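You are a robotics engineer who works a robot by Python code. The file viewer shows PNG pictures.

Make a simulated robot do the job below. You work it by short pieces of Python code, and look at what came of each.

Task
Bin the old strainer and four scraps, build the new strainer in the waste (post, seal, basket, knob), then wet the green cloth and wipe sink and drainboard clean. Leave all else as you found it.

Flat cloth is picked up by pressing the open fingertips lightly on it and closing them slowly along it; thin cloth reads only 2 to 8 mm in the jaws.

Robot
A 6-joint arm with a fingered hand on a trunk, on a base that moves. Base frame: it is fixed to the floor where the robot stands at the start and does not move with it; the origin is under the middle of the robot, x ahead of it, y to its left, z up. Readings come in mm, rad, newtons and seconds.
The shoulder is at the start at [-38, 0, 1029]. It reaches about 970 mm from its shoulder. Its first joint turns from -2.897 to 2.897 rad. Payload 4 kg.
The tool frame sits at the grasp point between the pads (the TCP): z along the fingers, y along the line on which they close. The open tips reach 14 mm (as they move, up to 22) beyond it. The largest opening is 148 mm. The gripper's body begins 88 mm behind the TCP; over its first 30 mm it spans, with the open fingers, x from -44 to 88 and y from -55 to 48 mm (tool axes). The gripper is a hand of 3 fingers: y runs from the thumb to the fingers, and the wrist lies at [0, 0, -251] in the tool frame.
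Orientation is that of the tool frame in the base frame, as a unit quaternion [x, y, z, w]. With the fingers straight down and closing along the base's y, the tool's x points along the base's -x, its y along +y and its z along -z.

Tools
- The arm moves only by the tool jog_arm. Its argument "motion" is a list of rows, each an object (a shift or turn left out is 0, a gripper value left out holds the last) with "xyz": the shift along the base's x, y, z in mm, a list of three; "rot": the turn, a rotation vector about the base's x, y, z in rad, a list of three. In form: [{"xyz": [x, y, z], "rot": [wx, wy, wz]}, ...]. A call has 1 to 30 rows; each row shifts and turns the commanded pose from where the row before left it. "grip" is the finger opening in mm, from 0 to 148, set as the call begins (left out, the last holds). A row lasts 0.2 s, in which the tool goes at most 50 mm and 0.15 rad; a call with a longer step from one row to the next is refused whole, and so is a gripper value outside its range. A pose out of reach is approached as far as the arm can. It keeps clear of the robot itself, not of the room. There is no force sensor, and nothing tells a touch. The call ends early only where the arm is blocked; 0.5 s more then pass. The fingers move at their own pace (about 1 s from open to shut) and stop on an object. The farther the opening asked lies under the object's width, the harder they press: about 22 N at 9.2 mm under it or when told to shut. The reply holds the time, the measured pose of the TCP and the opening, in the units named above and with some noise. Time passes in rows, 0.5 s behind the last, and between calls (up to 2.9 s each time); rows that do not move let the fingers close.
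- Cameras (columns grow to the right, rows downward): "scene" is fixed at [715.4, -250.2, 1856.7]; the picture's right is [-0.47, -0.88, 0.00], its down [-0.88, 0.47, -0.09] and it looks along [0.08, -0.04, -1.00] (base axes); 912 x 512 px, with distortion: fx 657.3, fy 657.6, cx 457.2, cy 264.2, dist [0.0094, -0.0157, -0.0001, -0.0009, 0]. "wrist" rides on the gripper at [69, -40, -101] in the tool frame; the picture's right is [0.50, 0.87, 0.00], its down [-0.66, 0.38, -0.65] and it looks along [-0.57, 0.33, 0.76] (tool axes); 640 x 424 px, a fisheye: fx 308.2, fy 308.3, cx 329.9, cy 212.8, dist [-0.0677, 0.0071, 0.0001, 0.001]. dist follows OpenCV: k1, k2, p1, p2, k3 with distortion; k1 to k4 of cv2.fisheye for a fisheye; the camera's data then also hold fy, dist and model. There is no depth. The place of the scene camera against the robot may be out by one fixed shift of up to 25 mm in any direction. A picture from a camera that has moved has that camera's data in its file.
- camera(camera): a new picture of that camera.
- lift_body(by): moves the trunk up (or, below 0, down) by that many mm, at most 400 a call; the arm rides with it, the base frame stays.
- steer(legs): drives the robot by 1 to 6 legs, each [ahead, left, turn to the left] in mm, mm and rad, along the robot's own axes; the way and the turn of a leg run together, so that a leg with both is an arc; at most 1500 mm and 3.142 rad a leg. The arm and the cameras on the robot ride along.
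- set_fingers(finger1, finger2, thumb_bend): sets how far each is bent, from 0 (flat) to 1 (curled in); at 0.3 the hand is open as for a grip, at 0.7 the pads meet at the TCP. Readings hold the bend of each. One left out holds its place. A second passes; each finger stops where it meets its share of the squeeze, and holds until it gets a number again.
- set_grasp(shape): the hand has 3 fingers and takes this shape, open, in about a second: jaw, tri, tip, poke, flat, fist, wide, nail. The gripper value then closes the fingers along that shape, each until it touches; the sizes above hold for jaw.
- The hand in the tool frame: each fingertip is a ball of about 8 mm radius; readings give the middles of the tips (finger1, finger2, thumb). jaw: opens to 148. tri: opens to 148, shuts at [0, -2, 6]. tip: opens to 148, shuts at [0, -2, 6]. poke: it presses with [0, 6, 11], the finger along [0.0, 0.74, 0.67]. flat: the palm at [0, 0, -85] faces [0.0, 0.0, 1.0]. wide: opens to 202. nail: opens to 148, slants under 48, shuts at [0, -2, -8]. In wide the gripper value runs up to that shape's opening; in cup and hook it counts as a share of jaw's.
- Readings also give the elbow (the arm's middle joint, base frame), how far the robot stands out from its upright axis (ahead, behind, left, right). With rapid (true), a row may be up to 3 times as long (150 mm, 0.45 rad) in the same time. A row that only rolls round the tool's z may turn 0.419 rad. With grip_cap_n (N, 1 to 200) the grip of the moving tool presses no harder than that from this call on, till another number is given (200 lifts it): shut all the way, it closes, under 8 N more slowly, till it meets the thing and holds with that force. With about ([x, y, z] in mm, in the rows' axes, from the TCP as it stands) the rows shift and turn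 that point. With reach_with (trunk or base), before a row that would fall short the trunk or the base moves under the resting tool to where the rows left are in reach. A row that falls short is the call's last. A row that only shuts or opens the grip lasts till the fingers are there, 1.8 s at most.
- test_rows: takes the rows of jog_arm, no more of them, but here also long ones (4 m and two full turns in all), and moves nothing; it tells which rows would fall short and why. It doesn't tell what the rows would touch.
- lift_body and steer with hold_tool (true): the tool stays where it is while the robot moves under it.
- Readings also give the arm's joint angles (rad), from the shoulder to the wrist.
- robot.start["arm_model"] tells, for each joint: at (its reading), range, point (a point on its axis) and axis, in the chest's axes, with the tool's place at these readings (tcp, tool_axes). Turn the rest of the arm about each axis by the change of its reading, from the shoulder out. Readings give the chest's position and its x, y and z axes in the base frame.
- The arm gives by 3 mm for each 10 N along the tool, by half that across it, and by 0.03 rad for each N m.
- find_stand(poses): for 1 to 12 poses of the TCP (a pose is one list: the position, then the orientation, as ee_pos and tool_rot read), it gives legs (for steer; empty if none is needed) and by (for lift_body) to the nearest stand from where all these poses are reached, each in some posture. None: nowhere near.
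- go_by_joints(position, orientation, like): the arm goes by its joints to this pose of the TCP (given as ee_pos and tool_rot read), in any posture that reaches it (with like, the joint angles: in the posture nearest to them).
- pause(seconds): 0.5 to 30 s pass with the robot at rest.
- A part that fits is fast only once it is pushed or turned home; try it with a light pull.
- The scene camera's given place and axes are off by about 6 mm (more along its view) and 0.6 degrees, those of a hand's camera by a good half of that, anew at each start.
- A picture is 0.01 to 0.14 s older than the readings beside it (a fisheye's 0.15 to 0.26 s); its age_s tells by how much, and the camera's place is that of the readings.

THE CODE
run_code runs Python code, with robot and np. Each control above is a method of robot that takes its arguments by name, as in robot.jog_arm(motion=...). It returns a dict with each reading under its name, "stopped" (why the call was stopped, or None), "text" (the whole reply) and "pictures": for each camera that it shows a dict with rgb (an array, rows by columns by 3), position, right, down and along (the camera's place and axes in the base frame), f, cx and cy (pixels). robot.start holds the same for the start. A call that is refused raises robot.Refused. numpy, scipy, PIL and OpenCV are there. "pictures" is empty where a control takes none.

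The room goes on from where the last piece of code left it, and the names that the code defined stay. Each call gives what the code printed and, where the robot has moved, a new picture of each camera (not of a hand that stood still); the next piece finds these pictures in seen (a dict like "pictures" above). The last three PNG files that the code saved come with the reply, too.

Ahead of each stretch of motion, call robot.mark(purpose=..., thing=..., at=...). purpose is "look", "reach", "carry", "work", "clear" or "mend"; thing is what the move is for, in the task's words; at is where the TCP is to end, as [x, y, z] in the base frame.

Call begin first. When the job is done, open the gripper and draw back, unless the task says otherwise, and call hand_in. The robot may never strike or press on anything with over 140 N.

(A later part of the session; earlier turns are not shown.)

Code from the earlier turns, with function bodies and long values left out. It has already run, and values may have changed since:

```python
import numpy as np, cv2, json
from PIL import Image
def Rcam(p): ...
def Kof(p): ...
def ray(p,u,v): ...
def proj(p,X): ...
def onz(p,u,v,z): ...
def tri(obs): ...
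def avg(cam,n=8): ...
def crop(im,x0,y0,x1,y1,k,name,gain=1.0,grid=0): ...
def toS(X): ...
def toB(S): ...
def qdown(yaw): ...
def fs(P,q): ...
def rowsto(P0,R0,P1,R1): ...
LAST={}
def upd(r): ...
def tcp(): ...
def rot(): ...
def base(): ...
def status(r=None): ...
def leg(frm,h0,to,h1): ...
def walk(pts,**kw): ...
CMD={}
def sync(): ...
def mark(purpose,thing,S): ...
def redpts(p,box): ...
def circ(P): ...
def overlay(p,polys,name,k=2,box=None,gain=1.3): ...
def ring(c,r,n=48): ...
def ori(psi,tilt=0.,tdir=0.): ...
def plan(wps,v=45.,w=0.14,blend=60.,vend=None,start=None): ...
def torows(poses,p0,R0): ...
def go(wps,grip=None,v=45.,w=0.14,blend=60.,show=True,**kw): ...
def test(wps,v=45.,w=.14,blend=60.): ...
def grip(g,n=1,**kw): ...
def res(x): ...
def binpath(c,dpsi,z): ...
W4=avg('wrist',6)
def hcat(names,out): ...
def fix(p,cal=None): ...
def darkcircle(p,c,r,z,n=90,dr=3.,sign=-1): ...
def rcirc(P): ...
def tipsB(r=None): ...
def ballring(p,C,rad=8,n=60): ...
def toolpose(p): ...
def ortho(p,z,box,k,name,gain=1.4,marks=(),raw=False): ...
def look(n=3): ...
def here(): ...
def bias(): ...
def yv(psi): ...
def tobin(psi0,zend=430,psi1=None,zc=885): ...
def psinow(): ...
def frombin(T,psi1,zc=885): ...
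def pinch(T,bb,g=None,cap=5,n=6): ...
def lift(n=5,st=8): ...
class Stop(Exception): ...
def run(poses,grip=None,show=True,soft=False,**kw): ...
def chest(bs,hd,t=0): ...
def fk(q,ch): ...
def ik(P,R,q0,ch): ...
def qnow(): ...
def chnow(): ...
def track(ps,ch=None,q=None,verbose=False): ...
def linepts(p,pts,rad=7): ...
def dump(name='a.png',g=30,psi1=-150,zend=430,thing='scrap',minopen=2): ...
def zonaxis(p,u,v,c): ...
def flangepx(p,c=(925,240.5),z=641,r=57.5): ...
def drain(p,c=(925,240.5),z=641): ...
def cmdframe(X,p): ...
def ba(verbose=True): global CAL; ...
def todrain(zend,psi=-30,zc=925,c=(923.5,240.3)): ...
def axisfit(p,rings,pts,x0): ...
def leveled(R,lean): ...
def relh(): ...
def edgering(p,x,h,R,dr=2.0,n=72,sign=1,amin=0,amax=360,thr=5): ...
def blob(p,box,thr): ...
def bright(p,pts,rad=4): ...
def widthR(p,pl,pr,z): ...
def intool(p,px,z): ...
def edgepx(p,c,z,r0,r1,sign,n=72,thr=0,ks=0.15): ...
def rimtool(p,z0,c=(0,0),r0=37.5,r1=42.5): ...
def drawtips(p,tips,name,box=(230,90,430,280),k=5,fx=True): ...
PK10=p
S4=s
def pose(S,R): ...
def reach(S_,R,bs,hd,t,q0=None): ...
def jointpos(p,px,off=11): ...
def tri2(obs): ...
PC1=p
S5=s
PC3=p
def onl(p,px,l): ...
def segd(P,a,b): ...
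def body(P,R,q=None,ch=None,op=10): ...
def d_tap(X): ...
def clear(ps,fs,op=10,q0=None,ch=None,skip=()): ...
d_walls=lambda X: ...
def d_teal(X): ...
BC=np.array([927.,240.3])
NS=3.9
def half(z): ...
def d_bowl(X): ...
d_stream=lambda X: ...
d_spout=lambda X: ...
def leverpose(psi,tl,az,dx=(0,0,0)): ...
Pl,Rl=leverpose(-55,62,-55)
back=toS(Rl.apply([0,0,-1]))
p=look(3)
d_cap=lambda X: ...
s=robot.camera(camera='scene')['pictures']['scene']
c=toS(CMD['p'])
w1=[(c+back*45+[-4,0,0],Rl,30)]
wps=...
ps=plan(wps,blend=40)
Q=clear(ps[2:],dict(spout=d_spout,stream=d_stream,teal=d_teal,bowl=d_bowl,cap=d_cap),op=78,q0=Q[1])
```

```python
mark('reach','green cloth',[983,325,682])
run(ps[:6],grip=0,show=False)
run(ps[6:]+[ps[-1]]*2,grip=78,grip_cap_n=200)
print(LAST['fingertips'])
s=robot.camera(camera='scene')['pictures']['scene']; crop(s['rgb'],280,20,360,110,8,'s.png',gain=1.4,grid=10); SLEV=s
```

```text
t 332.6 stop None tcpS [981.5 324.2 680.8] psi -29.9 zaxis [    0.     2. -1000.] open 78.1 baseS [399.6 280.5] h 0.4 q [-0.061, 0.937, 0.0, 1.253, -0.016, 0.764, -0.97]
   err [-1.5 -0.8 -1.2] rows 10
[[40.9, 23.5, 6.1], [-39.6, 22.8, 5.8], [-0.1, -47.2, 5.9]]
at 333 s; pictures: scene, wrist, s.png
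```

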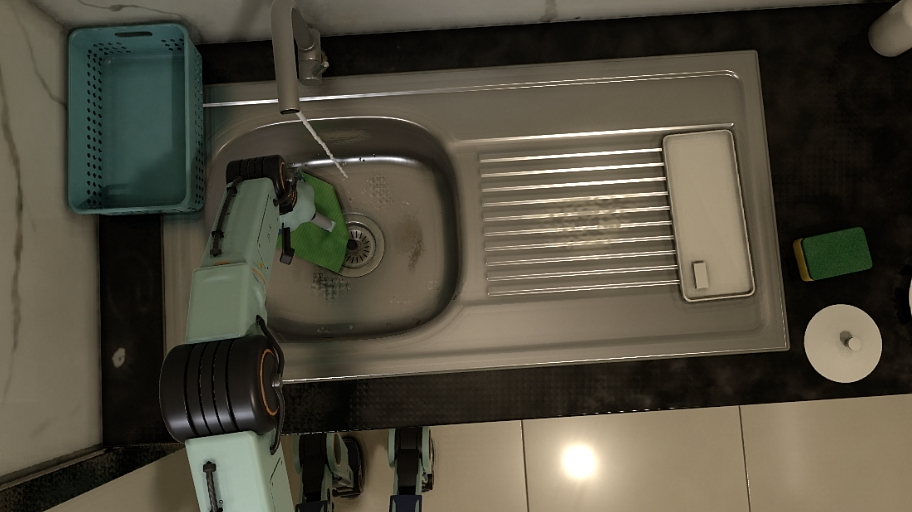

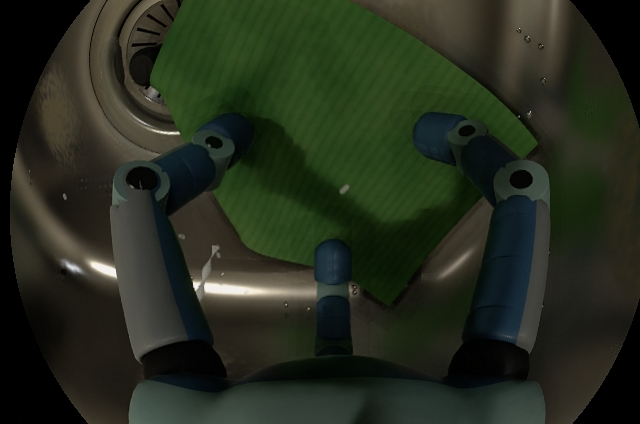

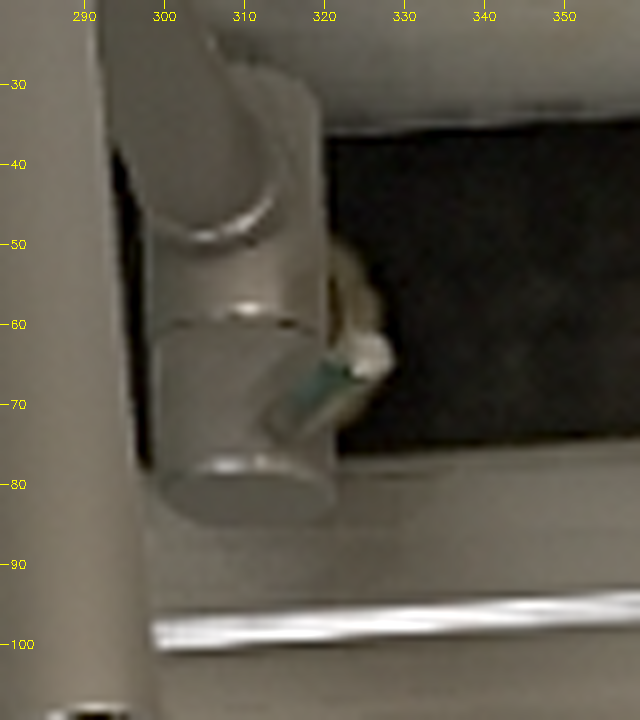

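```python
ps=plan([([983,325,666],ori(-30),5)])
run(ps+[ps[-1]])
print(LAST['fingertips'],here()[0])
```

```text
t 337.3 stop None tcpS [983.7 323.8 669.2] psi -30.0 zaxis [    6.     4. -1000.] open 78.1 baseS [399.6 280.5] h 0.4 q [-0.063, 0.963, 0.0, 1.236, -0.014, 0.749, -0.97]
   err [ 0.7 -1.2  3.2] rows 6
[[40.9, 23.5, 6.1], [-39.6, 22.8, 5.8], [-0.1, -47.2, 5.9]] [984.8 324.6 668.7]
at 337 s; pictures: scene, wrist
```

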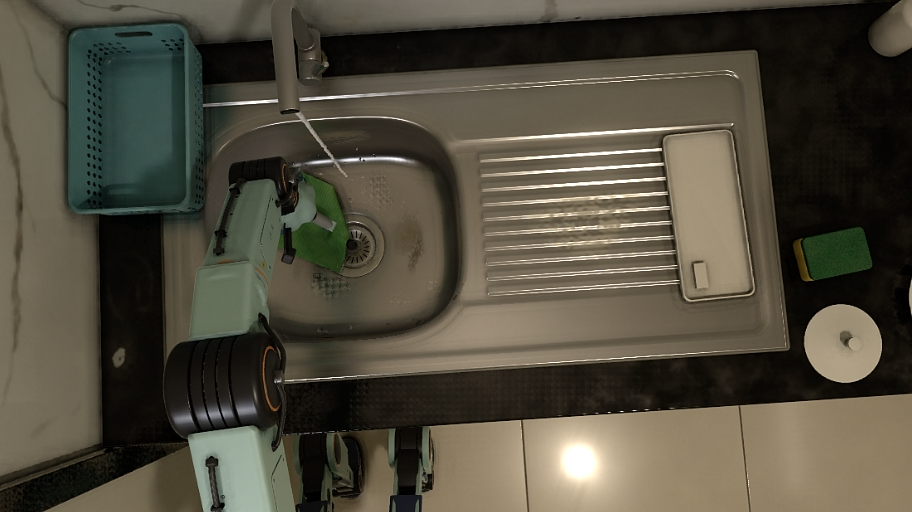

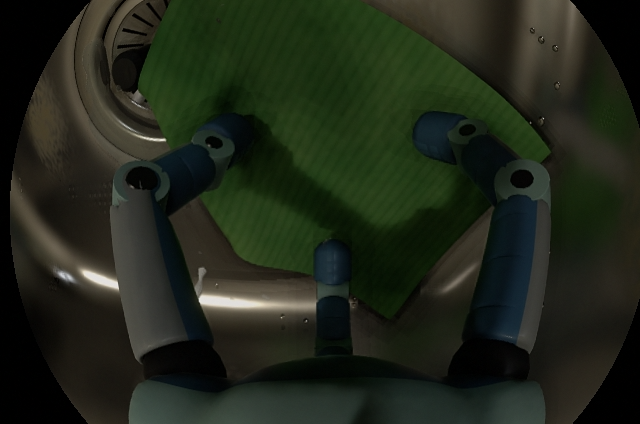

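```python
P=toB([983,325,665.5])
run([(P,CMD['R'])]*11,grip=0,grip_cap_n=7)
print(LAST['fingertips'])
grip(0,n=2,grip_cap_n=200)
```

```text
t 340.2 stop None tcpS [983.7 325.4 667.9] psi -30.0 zaxis [    8.     2. -1000.] open 20.6 baseS [399.6 280.4] h 0.4 q [-0.063, 0.965, 0.0, 1.236, -0.016, 0.747, -0.969]
   err [0.7 0.4 2.4] rows 11
[[17.1, 9.8, 6.0], [-28.8, 17.1, 5.2], [-0.4, -9.7, 6.2]]
open 6.7 [[10.8, 8.2, 5.4], [-14.0, 9.2, 0.2], [0.3, -2.6, 6.3]] [0.67, 0.68, 0.7] None
at 341 s; pictures: scene, wrist
```

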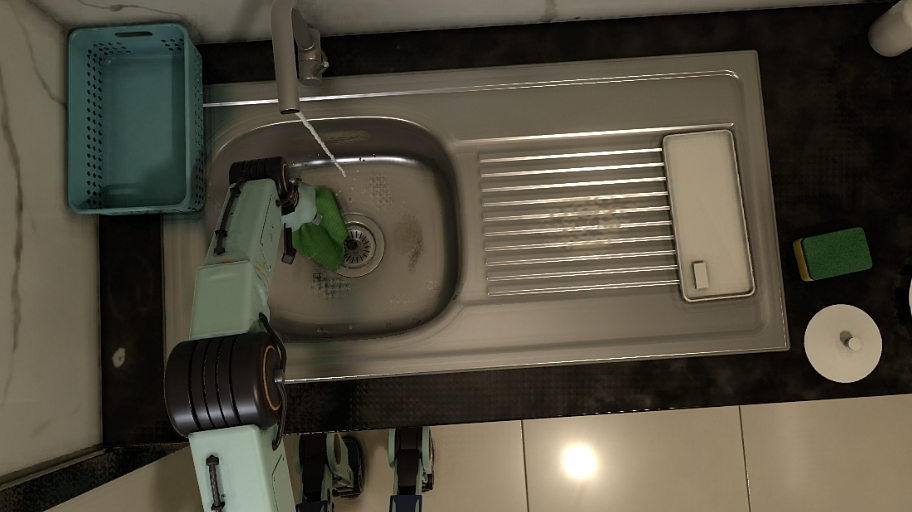

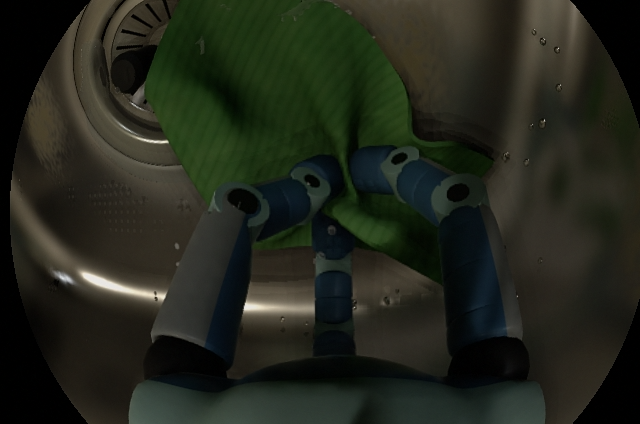

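```python
wps=[([984,324,705],ori(-30,4,-50),15),([1005,295,760],ori(-35,24,-50),25),([1029,268,755],ori(-40,36,-50),20)]
ps=plan(wps,blend=25)
Q=clear(ps,dict(spout=d_spout,stream=d_stream,teal=d_teal,bowl=d_bowl),op=8)
mark('work','green cloth under the water',[1029,268,755])
run(ps+[ps[-1]]*2)
print(LAST['fingertips'])
```

```text
rows 8 err 0.0 margin [2.7, 1.11, 1.09, 1.76, 1.26, 2.05] maxstep [0.03, 0.06, 0.08, 0.25, 0.07, 0.27] end [-0.16, 0.8, 1.47, -1.1, 0.64, 0.19]
{'spout': (78, 'wrist', 2), 'stream': (3, 'f2tip', 7), 'teal': (-8, 'wrist', 7), 'bowl': (11, 'f1tip', 0)}
t 343.4 stop None tcpS [1029.1  269.   754.5] psi -41.7 zaxis [ 379. -449. -809.] open 5.9 baseS [399.6 280.5] h 0.4 q [-0.166, 0.801, 0.0, 1.475, -1.103, 0.637, 0.194]
   err [ 0.1  1.  -0.5] rows 10
[[11.1, 11.3, 5.9], [-14.2, 10.0, 2.0], [0.3, -2.6, 6.3]]
at 344 s; pictures: scene, wrist
```

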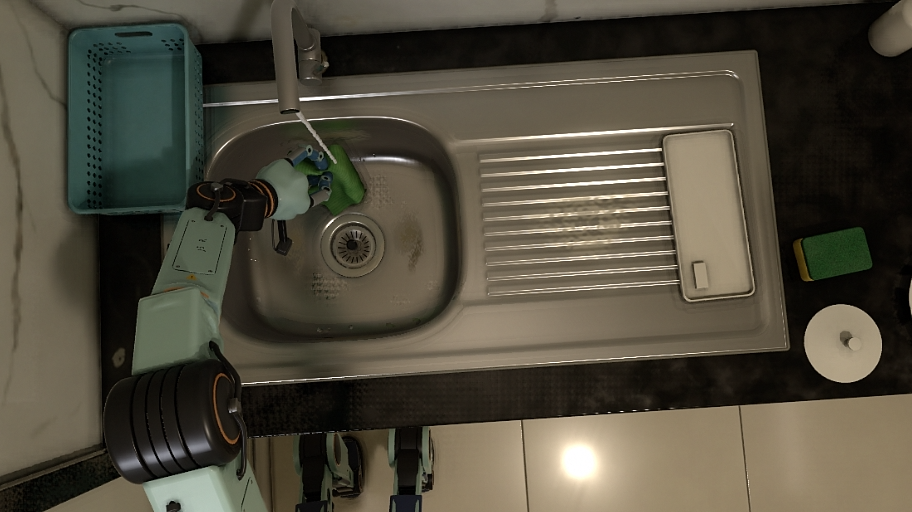

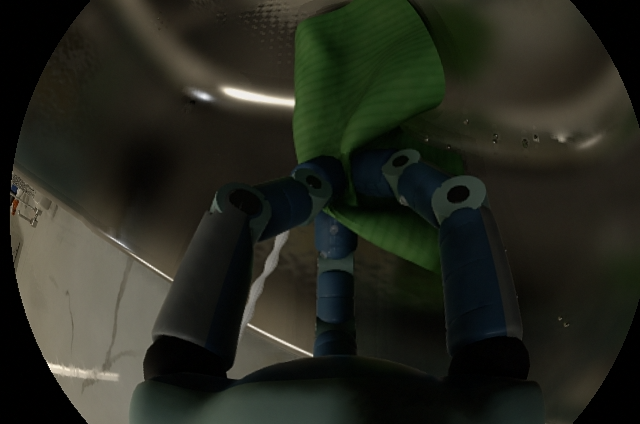

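```python
p0=robot.camera(camera='wrist')['pictures']['wrist']; s0=robot.camera(camera='scene')['pictures']['scene']
upd(robot.pause(seconds=2.0))
p=robot.camera(camera='wrist')['pictures']['wrist']; s=robot.camera(camera='scene')['pictures']['scene']
print(p0['rgb'][60:100,330:400].reshape(-1,3).mean(0),p['rgb'][60:100,330:400].reshape(-1,3).mean(0))
print(s0['rgb'][180:200,338:355].reshape(-1,3).mean(0),s['rgb'][180:200,338:355].reshape(-1,3).mean(0),SLEV['rgb'][235:255,305:325].reshape(-1,3).mean(0))
crop(np.hstack([s0['rgb'][120:230,280:390],s['rgb'][120:230,280:390]]),0,0,220,110,6,'s.png',gain=1.4)
crop(np.hstack([p0['rgb'][0:300,230:470],p['rgb'][0:300,230:470]]),0,0,480,300,2.6,'w.png',gain=1.6)
```

```text
[24.7 45.  16.6] [23.4 43.2 15.6]
[43.1 67.4 28.9] [42.2 66.5 28.3] [45.2 70.6 29.1]
at 346 s; pictures: scene, wrist, s.png, w.png
```

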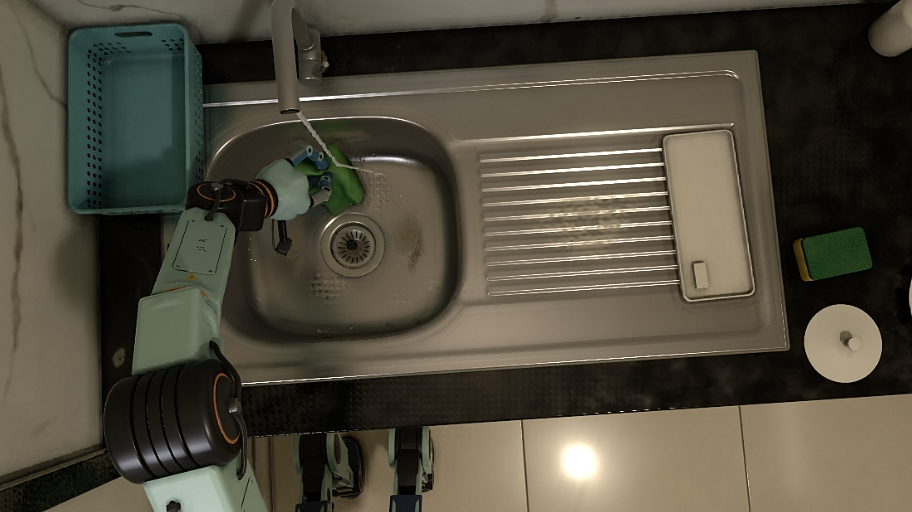

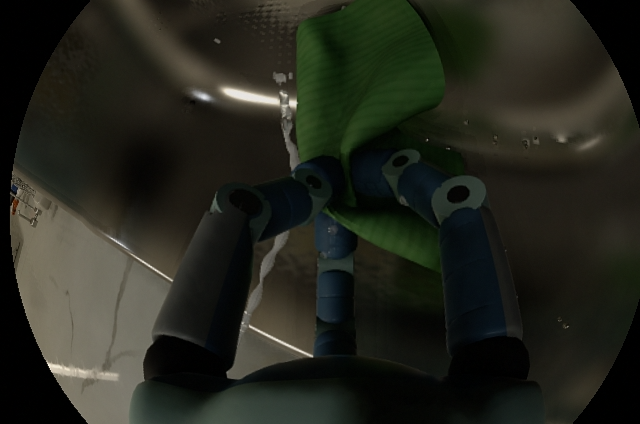

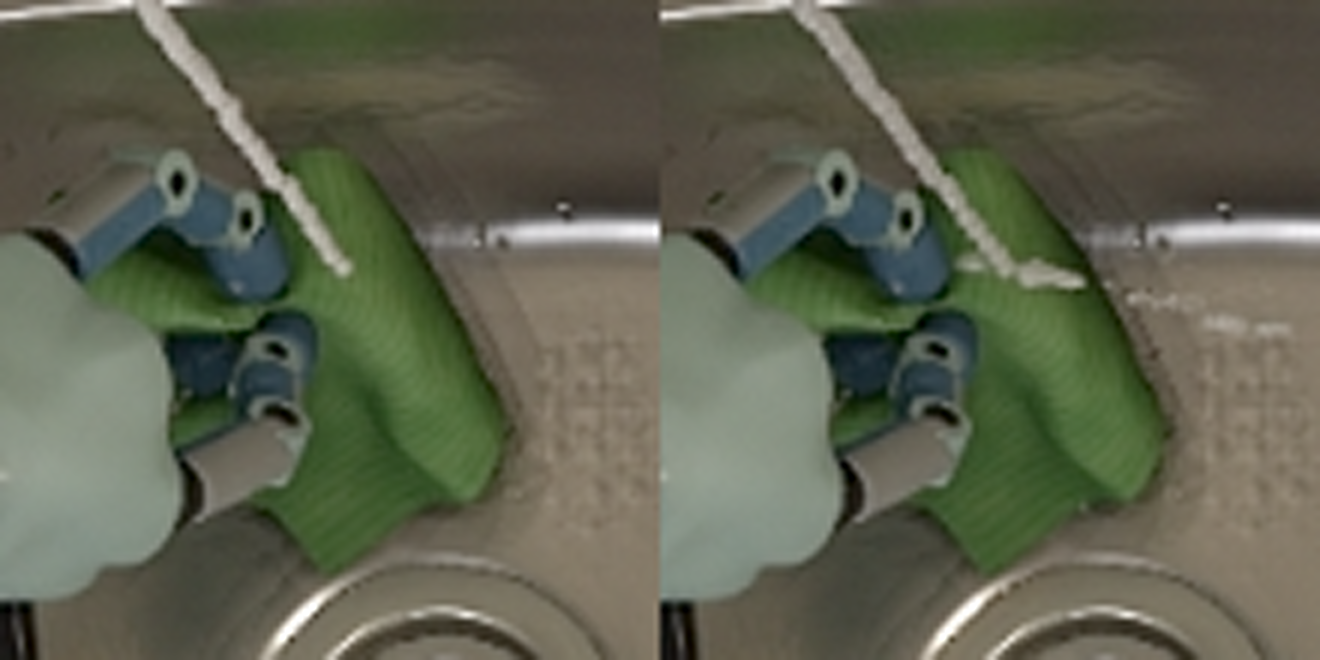

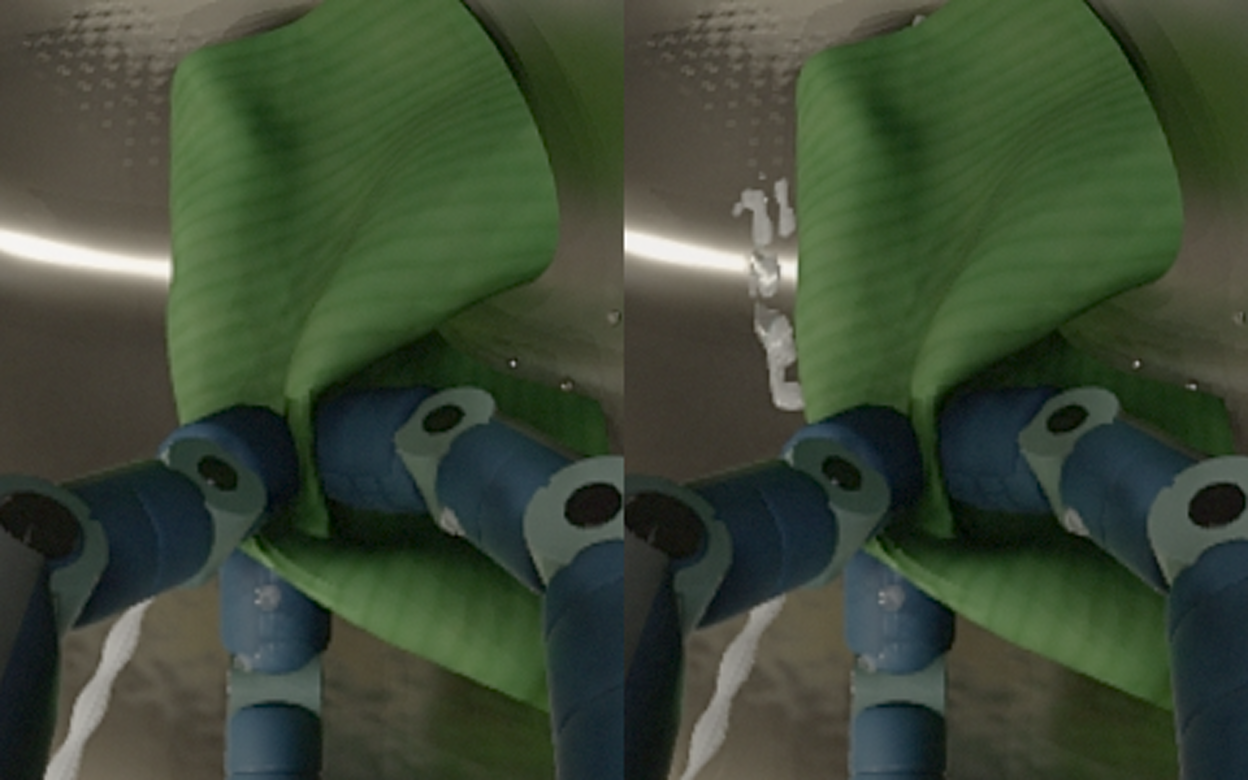

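```python
PIV=np.array([1147.,252.8,898.3]); LL=50.5
def stick(a,r): return PIV+r*np.array([0,-np.sin(np.radians(a)),np.cos(np.radians(a))])
print([(a,np.round(proj(fix(SLEV),toB(stick(a,LL)))[0],1).tolist()) for a in (0,6,35,38,41)])
c0=np.array([1139.4,242.2,936.])
print('tip-stick',[round(float(segd(c0+toS(Rl.apply(t)),stick(38,0),stick(38,LL))[0]),1) for t in ([4.1,4.3,5.3],[-6.9,4.4,5.0],[-0.9,-6.8,6.4])])
Rp=ori(-35,55,55); f1=np.array([11,11,6.])
def pushpose(a,gap=0,r=39):
    n=np.array([0,-np.cos(np.radians(a)),-np.sin(np.radians(a))]); return stick(a,r)+n*(14+gap)-toS(Rp.apply(f1))
wps=[([988,262,790],ori(-38,16,-30)),([990,185,905],ori(-35,22,30)),([1090,165,945],ori(-35,48,52)),(pushpose(38,16),Rp,25)]
ps=plan(wps,blend=45)
Q=clear(ps,dict(spout=d_spout,stream=d_stream,teal=d_teal,bowl=d_bowl,cap=d_cap,walls=d_walls),op=10)
ps2=plan([(pushpose(38),Rp,10),(pushpose(25),Rp,7),(pushpose(12),Rp,7),(pushpose(1),Rp,6)],blend=3,start=ps[-1])
Q2=clear(ps2,dict(spout=d_spout,stream=d_stream,cap=d_cap,walls=d_walls),op=10,q0=Q[-1])
print(np.round(Q[:,4],2),pushpose(38,16),pushpose(1))
```

```text
[(0, [301.7, 61.6]), (6, [305.6, 61.5]), (35, [323.8, 63.0]), (38, [325.5, 63.3]), (41, [327.2, 63.7])]
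tip-stick [11.5, 14.2, 11.7]
rows 14 err 0.0 margin [2.45, 0.91, 0.41, 1.8, 0.73, 1.21] maxstep [0.09, 0.11, 0.18, 0.32, 0.12, 0.34] end [0.39, 1.15, 0.45, 1.06, 1.27, -1.61]
{'spout': (38, 'wrist', 3), 'stream': (5, 'f2tip', 0), 'teal': (13, 'wrist', 0), 'bowl': (40, 'f2pip', 0), 'cap': (24, 'f1tip', 13), 'walls': (45, 'f2pip', 13)}
rows 7 err 0.0 margin [2.48, 0.93, 0.44, 1.79, 0.74, 1.36] maxstep [0.01, 0.03, 0.05, 0.0, 0.02, 0.01] end [0.34, 1.03, 0.62, 1.07, 1.21, -1.64]
{'spout': (18, 'f2tip', 6), 'stream': (43, 'f1pip', 6), 'cap': (11, 'thtip', 6), 'walls': (45, 'f2pip', 6)}
[0.6 0.5 0.5 0.5 0.6 0.7 0.8 0.9 1.  1.1 1.2 1.2 1.2 1.3] [1149.6  189.6  905. ] [1149.6  222.6  931.5]
at 346 s; pictures: none, as the robot has not moved
```

```python
mark('reach','tap lever',pushpose(38,16))
run(ps+[ps[-1]])
print(LAST['fingertips'])
s=robot.camera(camera='scene')['pictures']['scene']; crop(s['rgb'],270,10,430,150,6,'s.png',gain=1.4,grid=10)
```

```text
t 349.8 stop None tcpS [1151.2  190.6  903.2] psi -34.7 zaxis [ 468.  669. -577.] open 5.2 baseS [399.6 280.5] h 0.4 q [0.382, 1.155, 0.0, 0.442, 1.054, 1.274, -1.611]
   err [ 1.6  1.  -1.8] rows 15
[[10.4, 12.4, 7.0], [-13.1, 10.7, 1.5], [0.3, -0.4, 5.0]]
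at 350 s; pictures: scene, wrist, s.png
```

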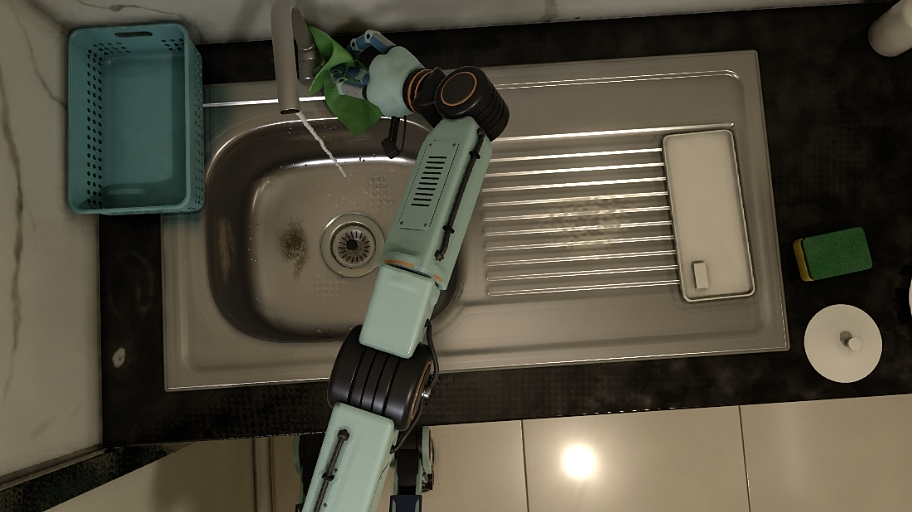

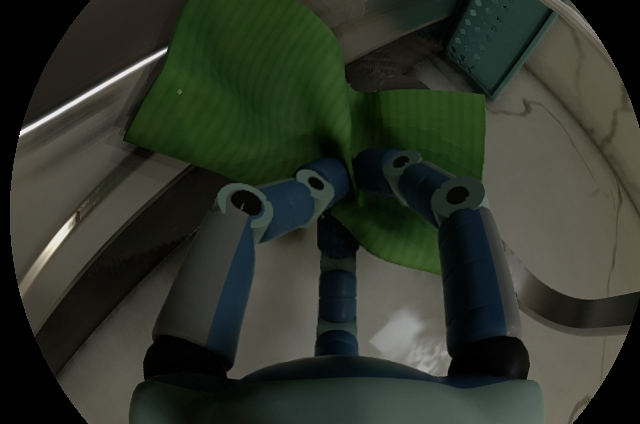

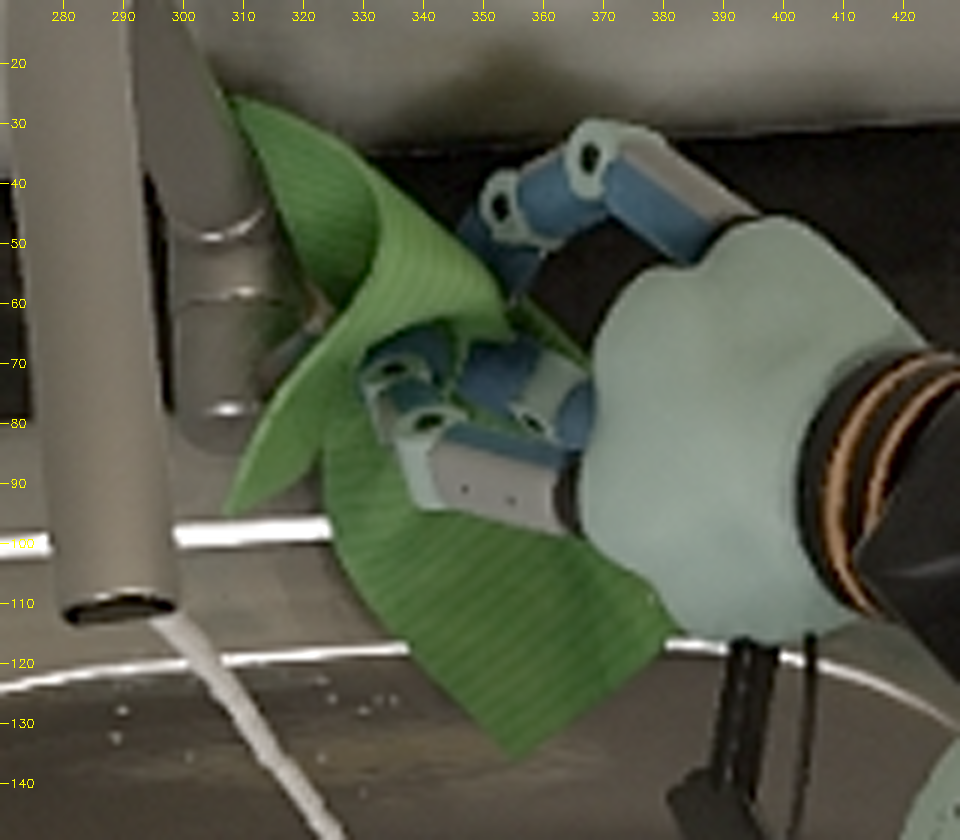

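```python
ps2=plan([(pushpose(38),Rp,10),(pushpose(25),Rp,8),(pushpose(12),Rp,8),(pushpose(3),Rp,6)],blend=3)
mark('work','tap lever',pushpose(3))
run(ps2+[ps2[-1]]*2)
print(LAST['fingertips'])
s=robot.camera(camera='scene')['pictures']['scene']; crop(s['rgb'],270,10,400,190,6,'s.png',gain=1.4,grid=10)
```

```text
t 352.0 stop None tcpS [1148.1  221.2  931.1] psi -34.7 zaxis [ 468.  670. -576.] open 4.9 baseS [399.6 280.4] h 0.4 q [0.344, 1.028, 0.0, 0.621, 1.066, 1.215, -1.639]
   err [-1.4 -0.1  0.2] rows 9
[[10.4, 12.4, 7.0], [-13.1, 10.7, 1.5], [0.1, -0.9, 4.7]]
at 352 s; pictures: scene, wrist, s.png
```

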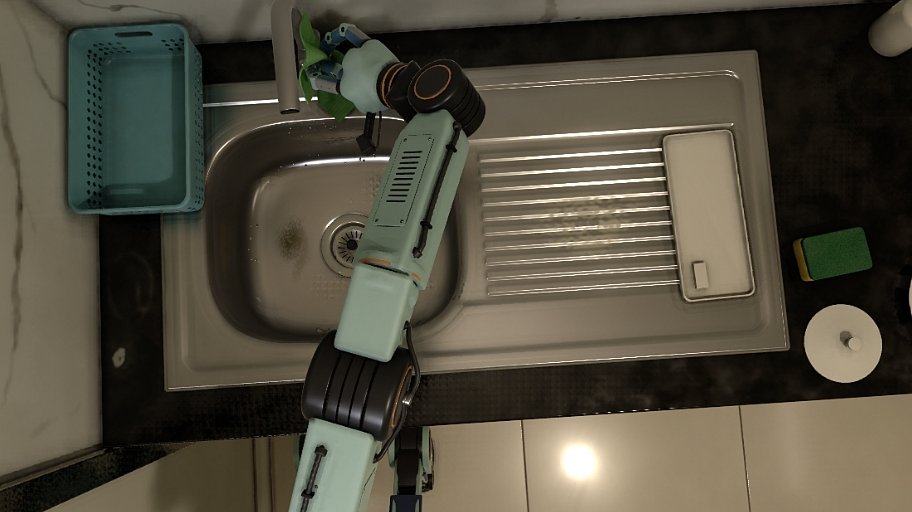

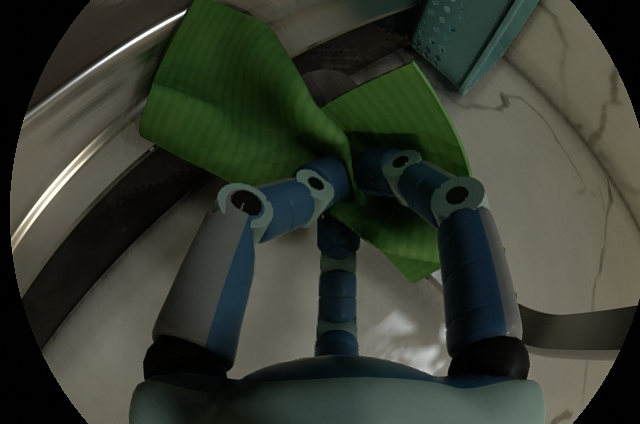

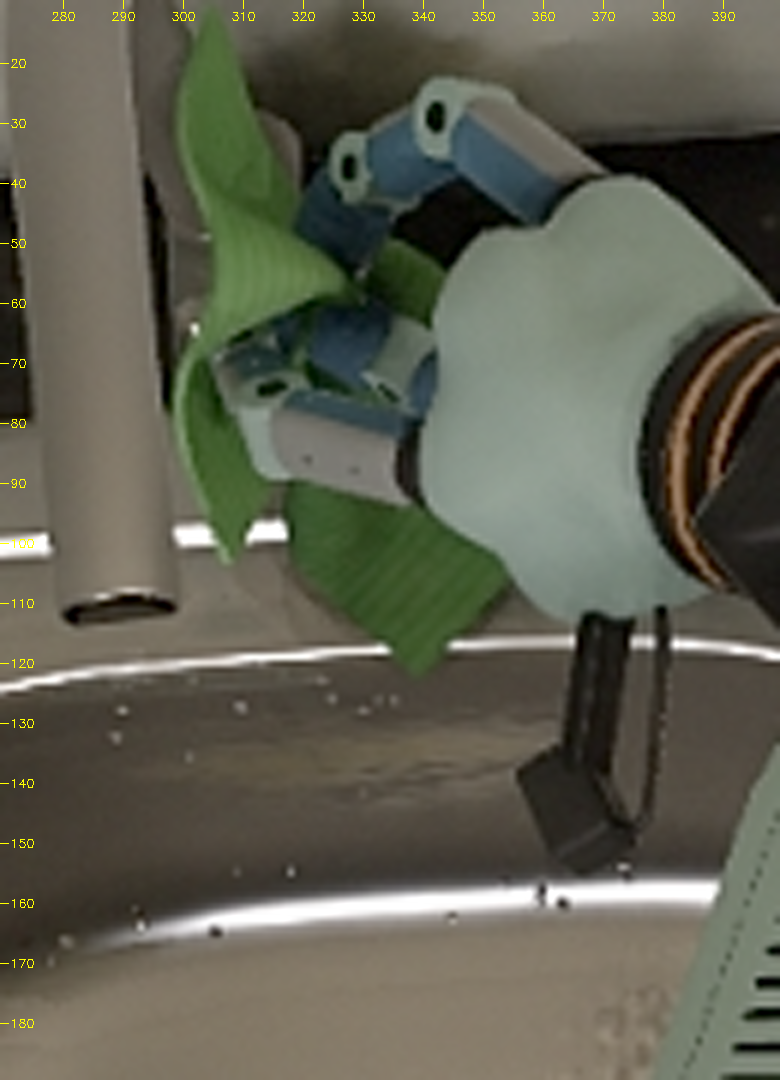

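```python
s=avg('scene',8); crop(np.hstack([S4['rgb'][45:90,285:325],s['rgb'][45:90,285:325]]),0,0,80,45,10,'s.png',gain=1.4)
def wallpt(ang,z):
    "point on the bowl wall model at azimuth ang (deg) from the bowl's centre"
    h=half(z);u=np.array([np.cos(np.radians(ang)),np.sin(np.radians(ang))]);f=((np.abs(u)/h)**NS).sum()**(1/NS);return np.r_[BC+u/f,z]
def unwrap(p,name=None,a0=-180,a1=180,k=4,gain=1.5,z0=660,z1=835):
    an=np.arange(a1,a0,-1/k); zs=np.arange(z1,z0,-0.8)
    u=np.c_[np.cos(np.radians(an)),np.sin(np.radians(an))]; P=[]
    for z in zs:
        h=half(z)-(35-np.sqrt(max(35**2-(682-z)**2,0)) if z<682 else 0); f=((np.abs(u)/h)**NS).sum(1)**(1/NS); P.append(np.c_[BC+u/f[:,None],np.full(len(an),z)])
    P=np.array(P); uv=proj(fix(p),toB(P.reshape(-1,3))).astype(np.float32).reshape(len(zs),len(an),2)
    im=cv2.remap(p['rgb'].astype(np.float32),uv[...,0],uv[...,1],cv2.INTER_CUBIC)
    im=np.clip(255*(np.maximum(im,0)/255)**(1/gain),0,255).astype(np.uint8)
    for a in range(int(np.ceil(a0/10))*10,a1,10):
        X=int((a1-a)*k); cv2.line(im,(X,0),(X,6),(255,255,0),1)
        if a%30==0: cv2.putText(im,str(a),(X-10,18),0,.4,(255,255,0),1)
    for z in range(680,835,20): Y=int((z1-z)/.8); cv2.line(im,(0,Y),(6,Y),(255,255,0),1); cv2.putText(im,str(z),(8,Y+4),0,.35,(255,255,0),1)
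    if name: Image.fromarray(im).save(name)
    return im
Image.fromarray(np.vstack([unwrap(x,gain=1.7) for x in (S5,PC1,PC3,PK10,W4)])).save('u.png')
ortho(S5,832,(760,1070,-300,60),3,'o.png',gain=1.2)
```

```text
at 352 s; pictures: s.png, u.png, o.png
```

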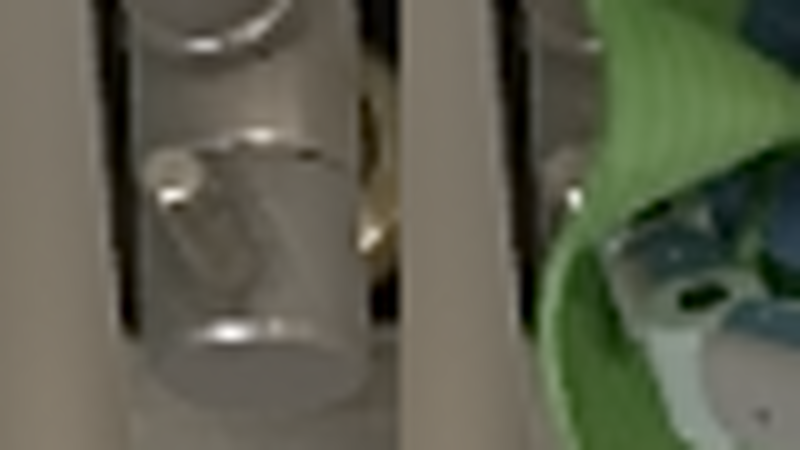

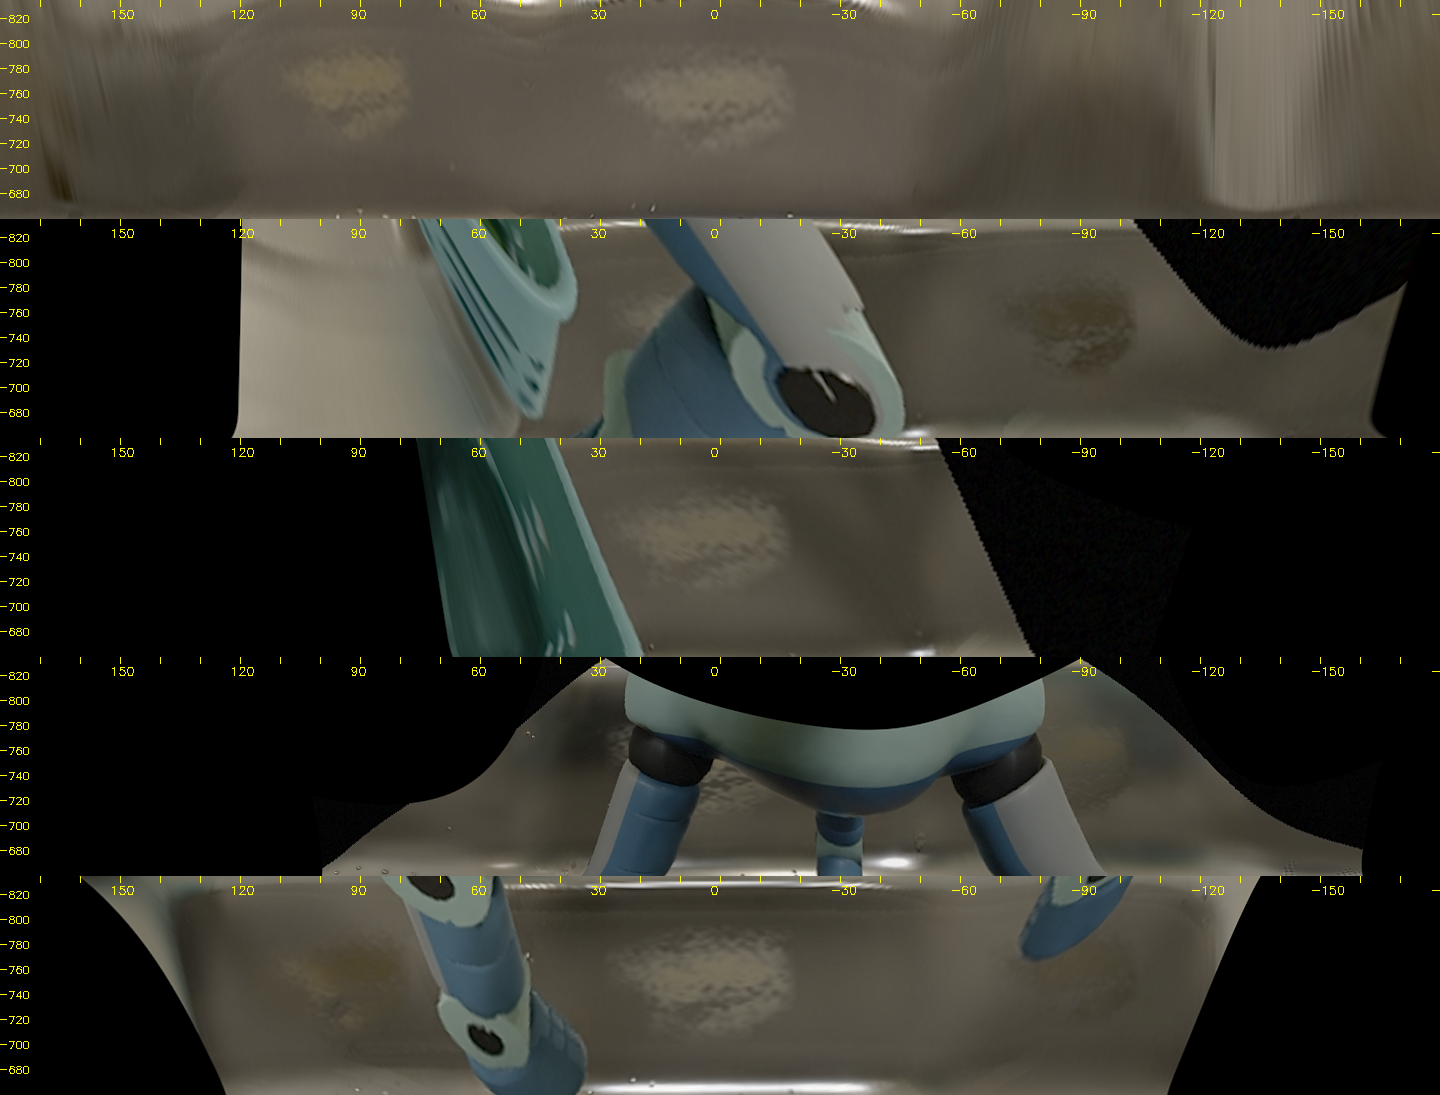

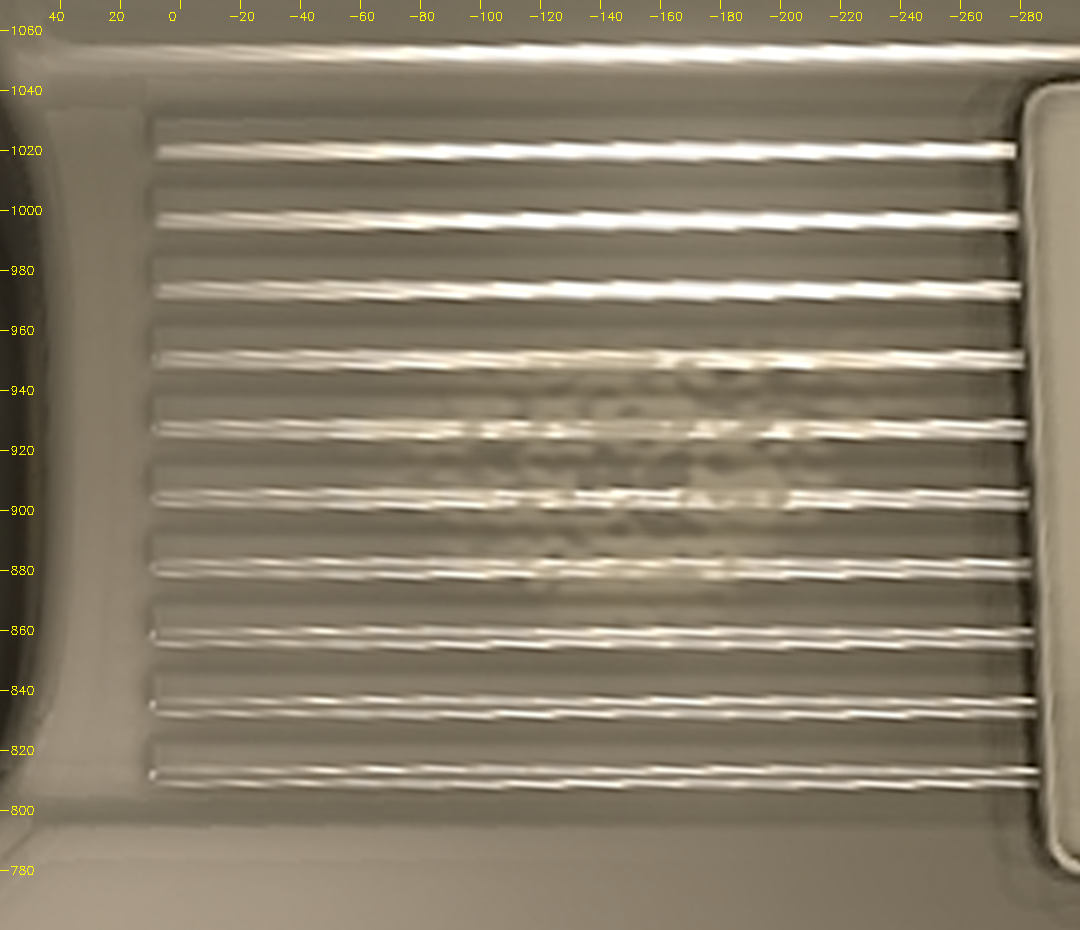

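```python
def guard(ps,fs,op=10,lim=4,skip=(),q0=None):
    Q,e,m=track(ps,q=q0); ch=chnow(); worst={}
    for i,((P,R),q) in enumerate(zip(ps,Q)):
        B=[b for b in body(P,R,q,ch,op) if not any(k in b[2] for k in skip)]; X=np.array([b[0] for b in B]); r=np.array([b[1] for b in B])
        for nm,f in fs.items():
            d=f(X)-r;j=np.argmin(d)
            if nm not in worst or d[j]<worst[nm][0]: worst[nm]=(round(float(d[j])),B[j][2],i)
    st=np.abs(np.diff(np.vstack([qnow() if q0 is None else q0,Q]),axis=0)).max(0)
    print('rows',len(ps),'err %.1f'%e,'margin',np.round(m,2).tolist(),'step',np.round(st,2).tolist(),'min|q5| %.2f'%np.abs(Q[:,4]).min(),worst)
    ok=e<1.5 and m.min()>0.08 and all(v[0]>=lim for v in worst.values()) and st.max()<0.45
    return ok,Q
ALL=dict(spout=d_spout,teal=d_teal,bowl=d_bowl,walls=d_walls)
c=toS(CMD['p'])
wps=[(c+[-12,-32,0],Rp,25),([1050,160,935],ori(-42,38,50)),([965,150,850],ori(-55,12,20)),([978,150,730],ori(-60)),([980,150,680],ori(-60),25),([980,150,664],ori(-60),8)]
ps=plan(wps,blend=40); ok,Q=guard(ps,ALL,skip=('tip',))
if ok:
    mark('work','sink floor',[980,150,664]); run(ps+[ps[-1]]); print(LAST['fingertips'],here()[0])
```

```text
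rows 15 err 0.0 margin [2.46, 1.03, 0.59, 1.79, 0.78, 1.32] step [0.04, 0.17, 0.26, 0.17, 0.1, 0.2] min|q5| 0.75 {'spout': (42, 'f2dip', 0), 'teal': (193, 'f1dip', 0), 'bowl': (19, 'f1dip', 14), 'walls': (50, 'f2pip', 0)}
t 355.3 stop None tcpS [980.3 150.1 670.1] psi -59.9 zaxis [    3.    -5. -1000.] open 4.8 baseS [399.6 280.5] h 0.4 q [0.211, 0.991, 0.0, 1.176, 0.051, 0.787, -0.764]
   err [0.3 0.1 6.1] rows 16
[[10.8, 10.6, 6.2], [-12.2, 10.9, 1.3], [-0.2, -1.3, 6.2]] [980.7 150.1 669.2]
at 355 s; pictures: scene, wrist
```

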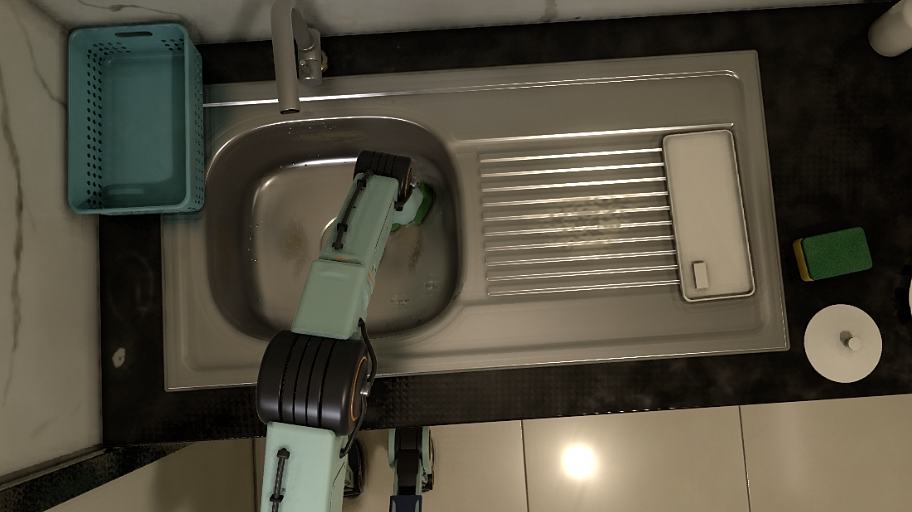

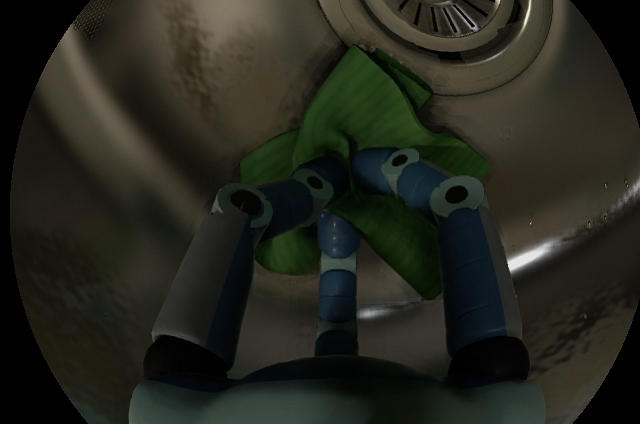

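```python
def zf(d,l): return 665.5+np.clip(np.hypot(d-924,l-240)-105,-40,60)*0.03
def floorpts(pts,R,dz=0,v=30): return [([d,l,zf(d,l)+dz],R,v) for d,l in pts]
R_=ori(-60)
pts=[(985,160),(868,160),(868,146),(985,146),(985,132),(864,132),(864,119),(980,119),(975,107),(880,107)]
ps=plan(floorpts(pts,R_),blend=7); ok,Q=guard(ps,ALL,skip=('tip',))
if ok:
    mark('work','sink floor',[880,107,666]); run(ps); print(LAST['fingertips'],here()[0])
```

```text
rows 22 err 0.0 margin [2.54, 1.04, 0.87, 2.74, 1.2, 2.07] step [0.03, 0.07, 0.16, 0.02, 0.09, 0.04] min|q5| 0.48 {'spout': (101, 'forearm', 0), 'teal': (197, 'wrist', 0), 'bowl': (7, 'palm', 18), 'walls': (177, 'wrist', 8)}
t 360.1 stop None tcpS [882.8 106.7 672.3] psi -60.0 zaxis [   11.    -4. -1000.] open 4.8 baseS [399.6 280.5] h 0.4 q [0.323, 0.819, 0.0, 1.602, 0.115, 0.536, -0.935]
   err [ 2.8 -0.3  5.7] rows 22
[[10.3, 12.1, 6.5], [-11.2, 10.5, 0.4], [-0.3, -0.5, 5.1]] [882.1 107.3 671.2]
at 360 s; pictures: scene, wrist
```

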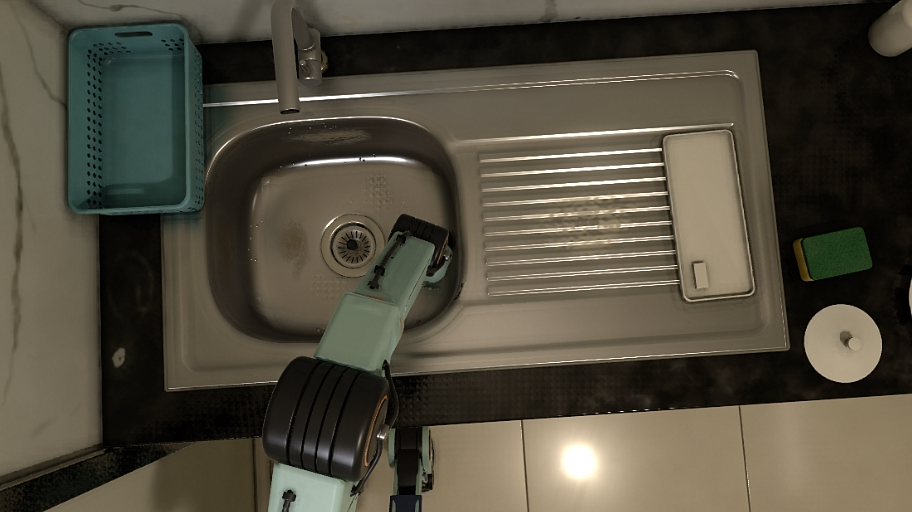

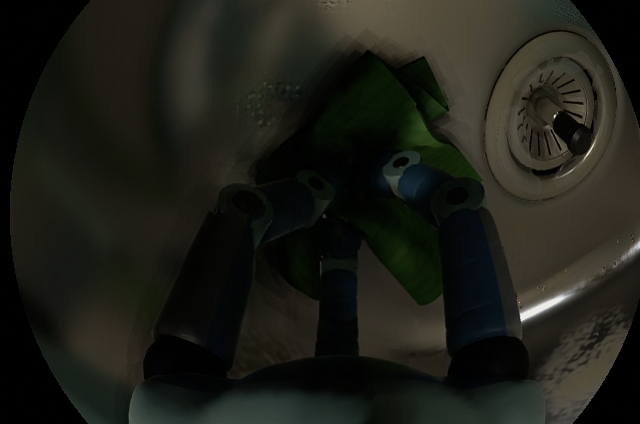

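```python
def fp(d,l,psi,tl=0,az=0,dz=0,v=28): return ([d,l,zf(d,l)+dz],ori(psi,tl,az),v)
wps=[fp(858,98,-75,8,-120,1.5),fp(835,103,-90,9,-135,1.5),fp(858,113,-100,7,-135,1),fp(828,120,-110,8,-150,1.5),fp(810,145,-120,8,-170,1.5),fp(808,185,-125,8,180,1),fp(822,185,-125,6,180,1),fp(824,135,-125,6,180,1),fp(838,135,-125,4,180),fp(836,215,-125,4,180)]
ps=plan(wps,blend=7); ok,Q=guard(ps,ALL,skip=('tip',))
if ok:
    mark('work','sink floor',wps[-1][0]); run(ps+[ps[-1]]); print(LAST['fingertips'],here()[0])
    p=look(4); PF1=p; crop(p['rgb'],0,0,640,424,2,'w.png',gain=2.0); unwrap(p,'u.png',gain=2.0)
```

```text
rows 16 err 0.0 margin [2.55, 1.24, 0.76, 2.7, 1.43, 2.2] step [0.05, 0.02, 0.06, 0.13, 0.03, 0.24] min|q5| 0.48 {'spout': (162, 'wrist', 15), 'teal': (151, 'cam', 15), 'bowl': (5, 'f2pip', 3), 'walls': (276, 'cam', 15)}
t 364.1 stop None tcpS [838.1 213.3 668.9] psi -125.0 zaxis [ -68.    1. -998.] open 4.9 baseS [399.6 280.4] h 0.4 q [0.14, 0.747, 0.0, 1.792, 0.037, 0.483, 0.442]
   err [ 2.1 -1.7  3.8] rows 17
[[11.6, 9.9, 7.3], [-10.9, 12.3, 0.4], [-0.3, -0.5, 5.1]] [838.2 212.9 670.1]
at 364 s; pictures: scene, wrist, w.png, u.png
```

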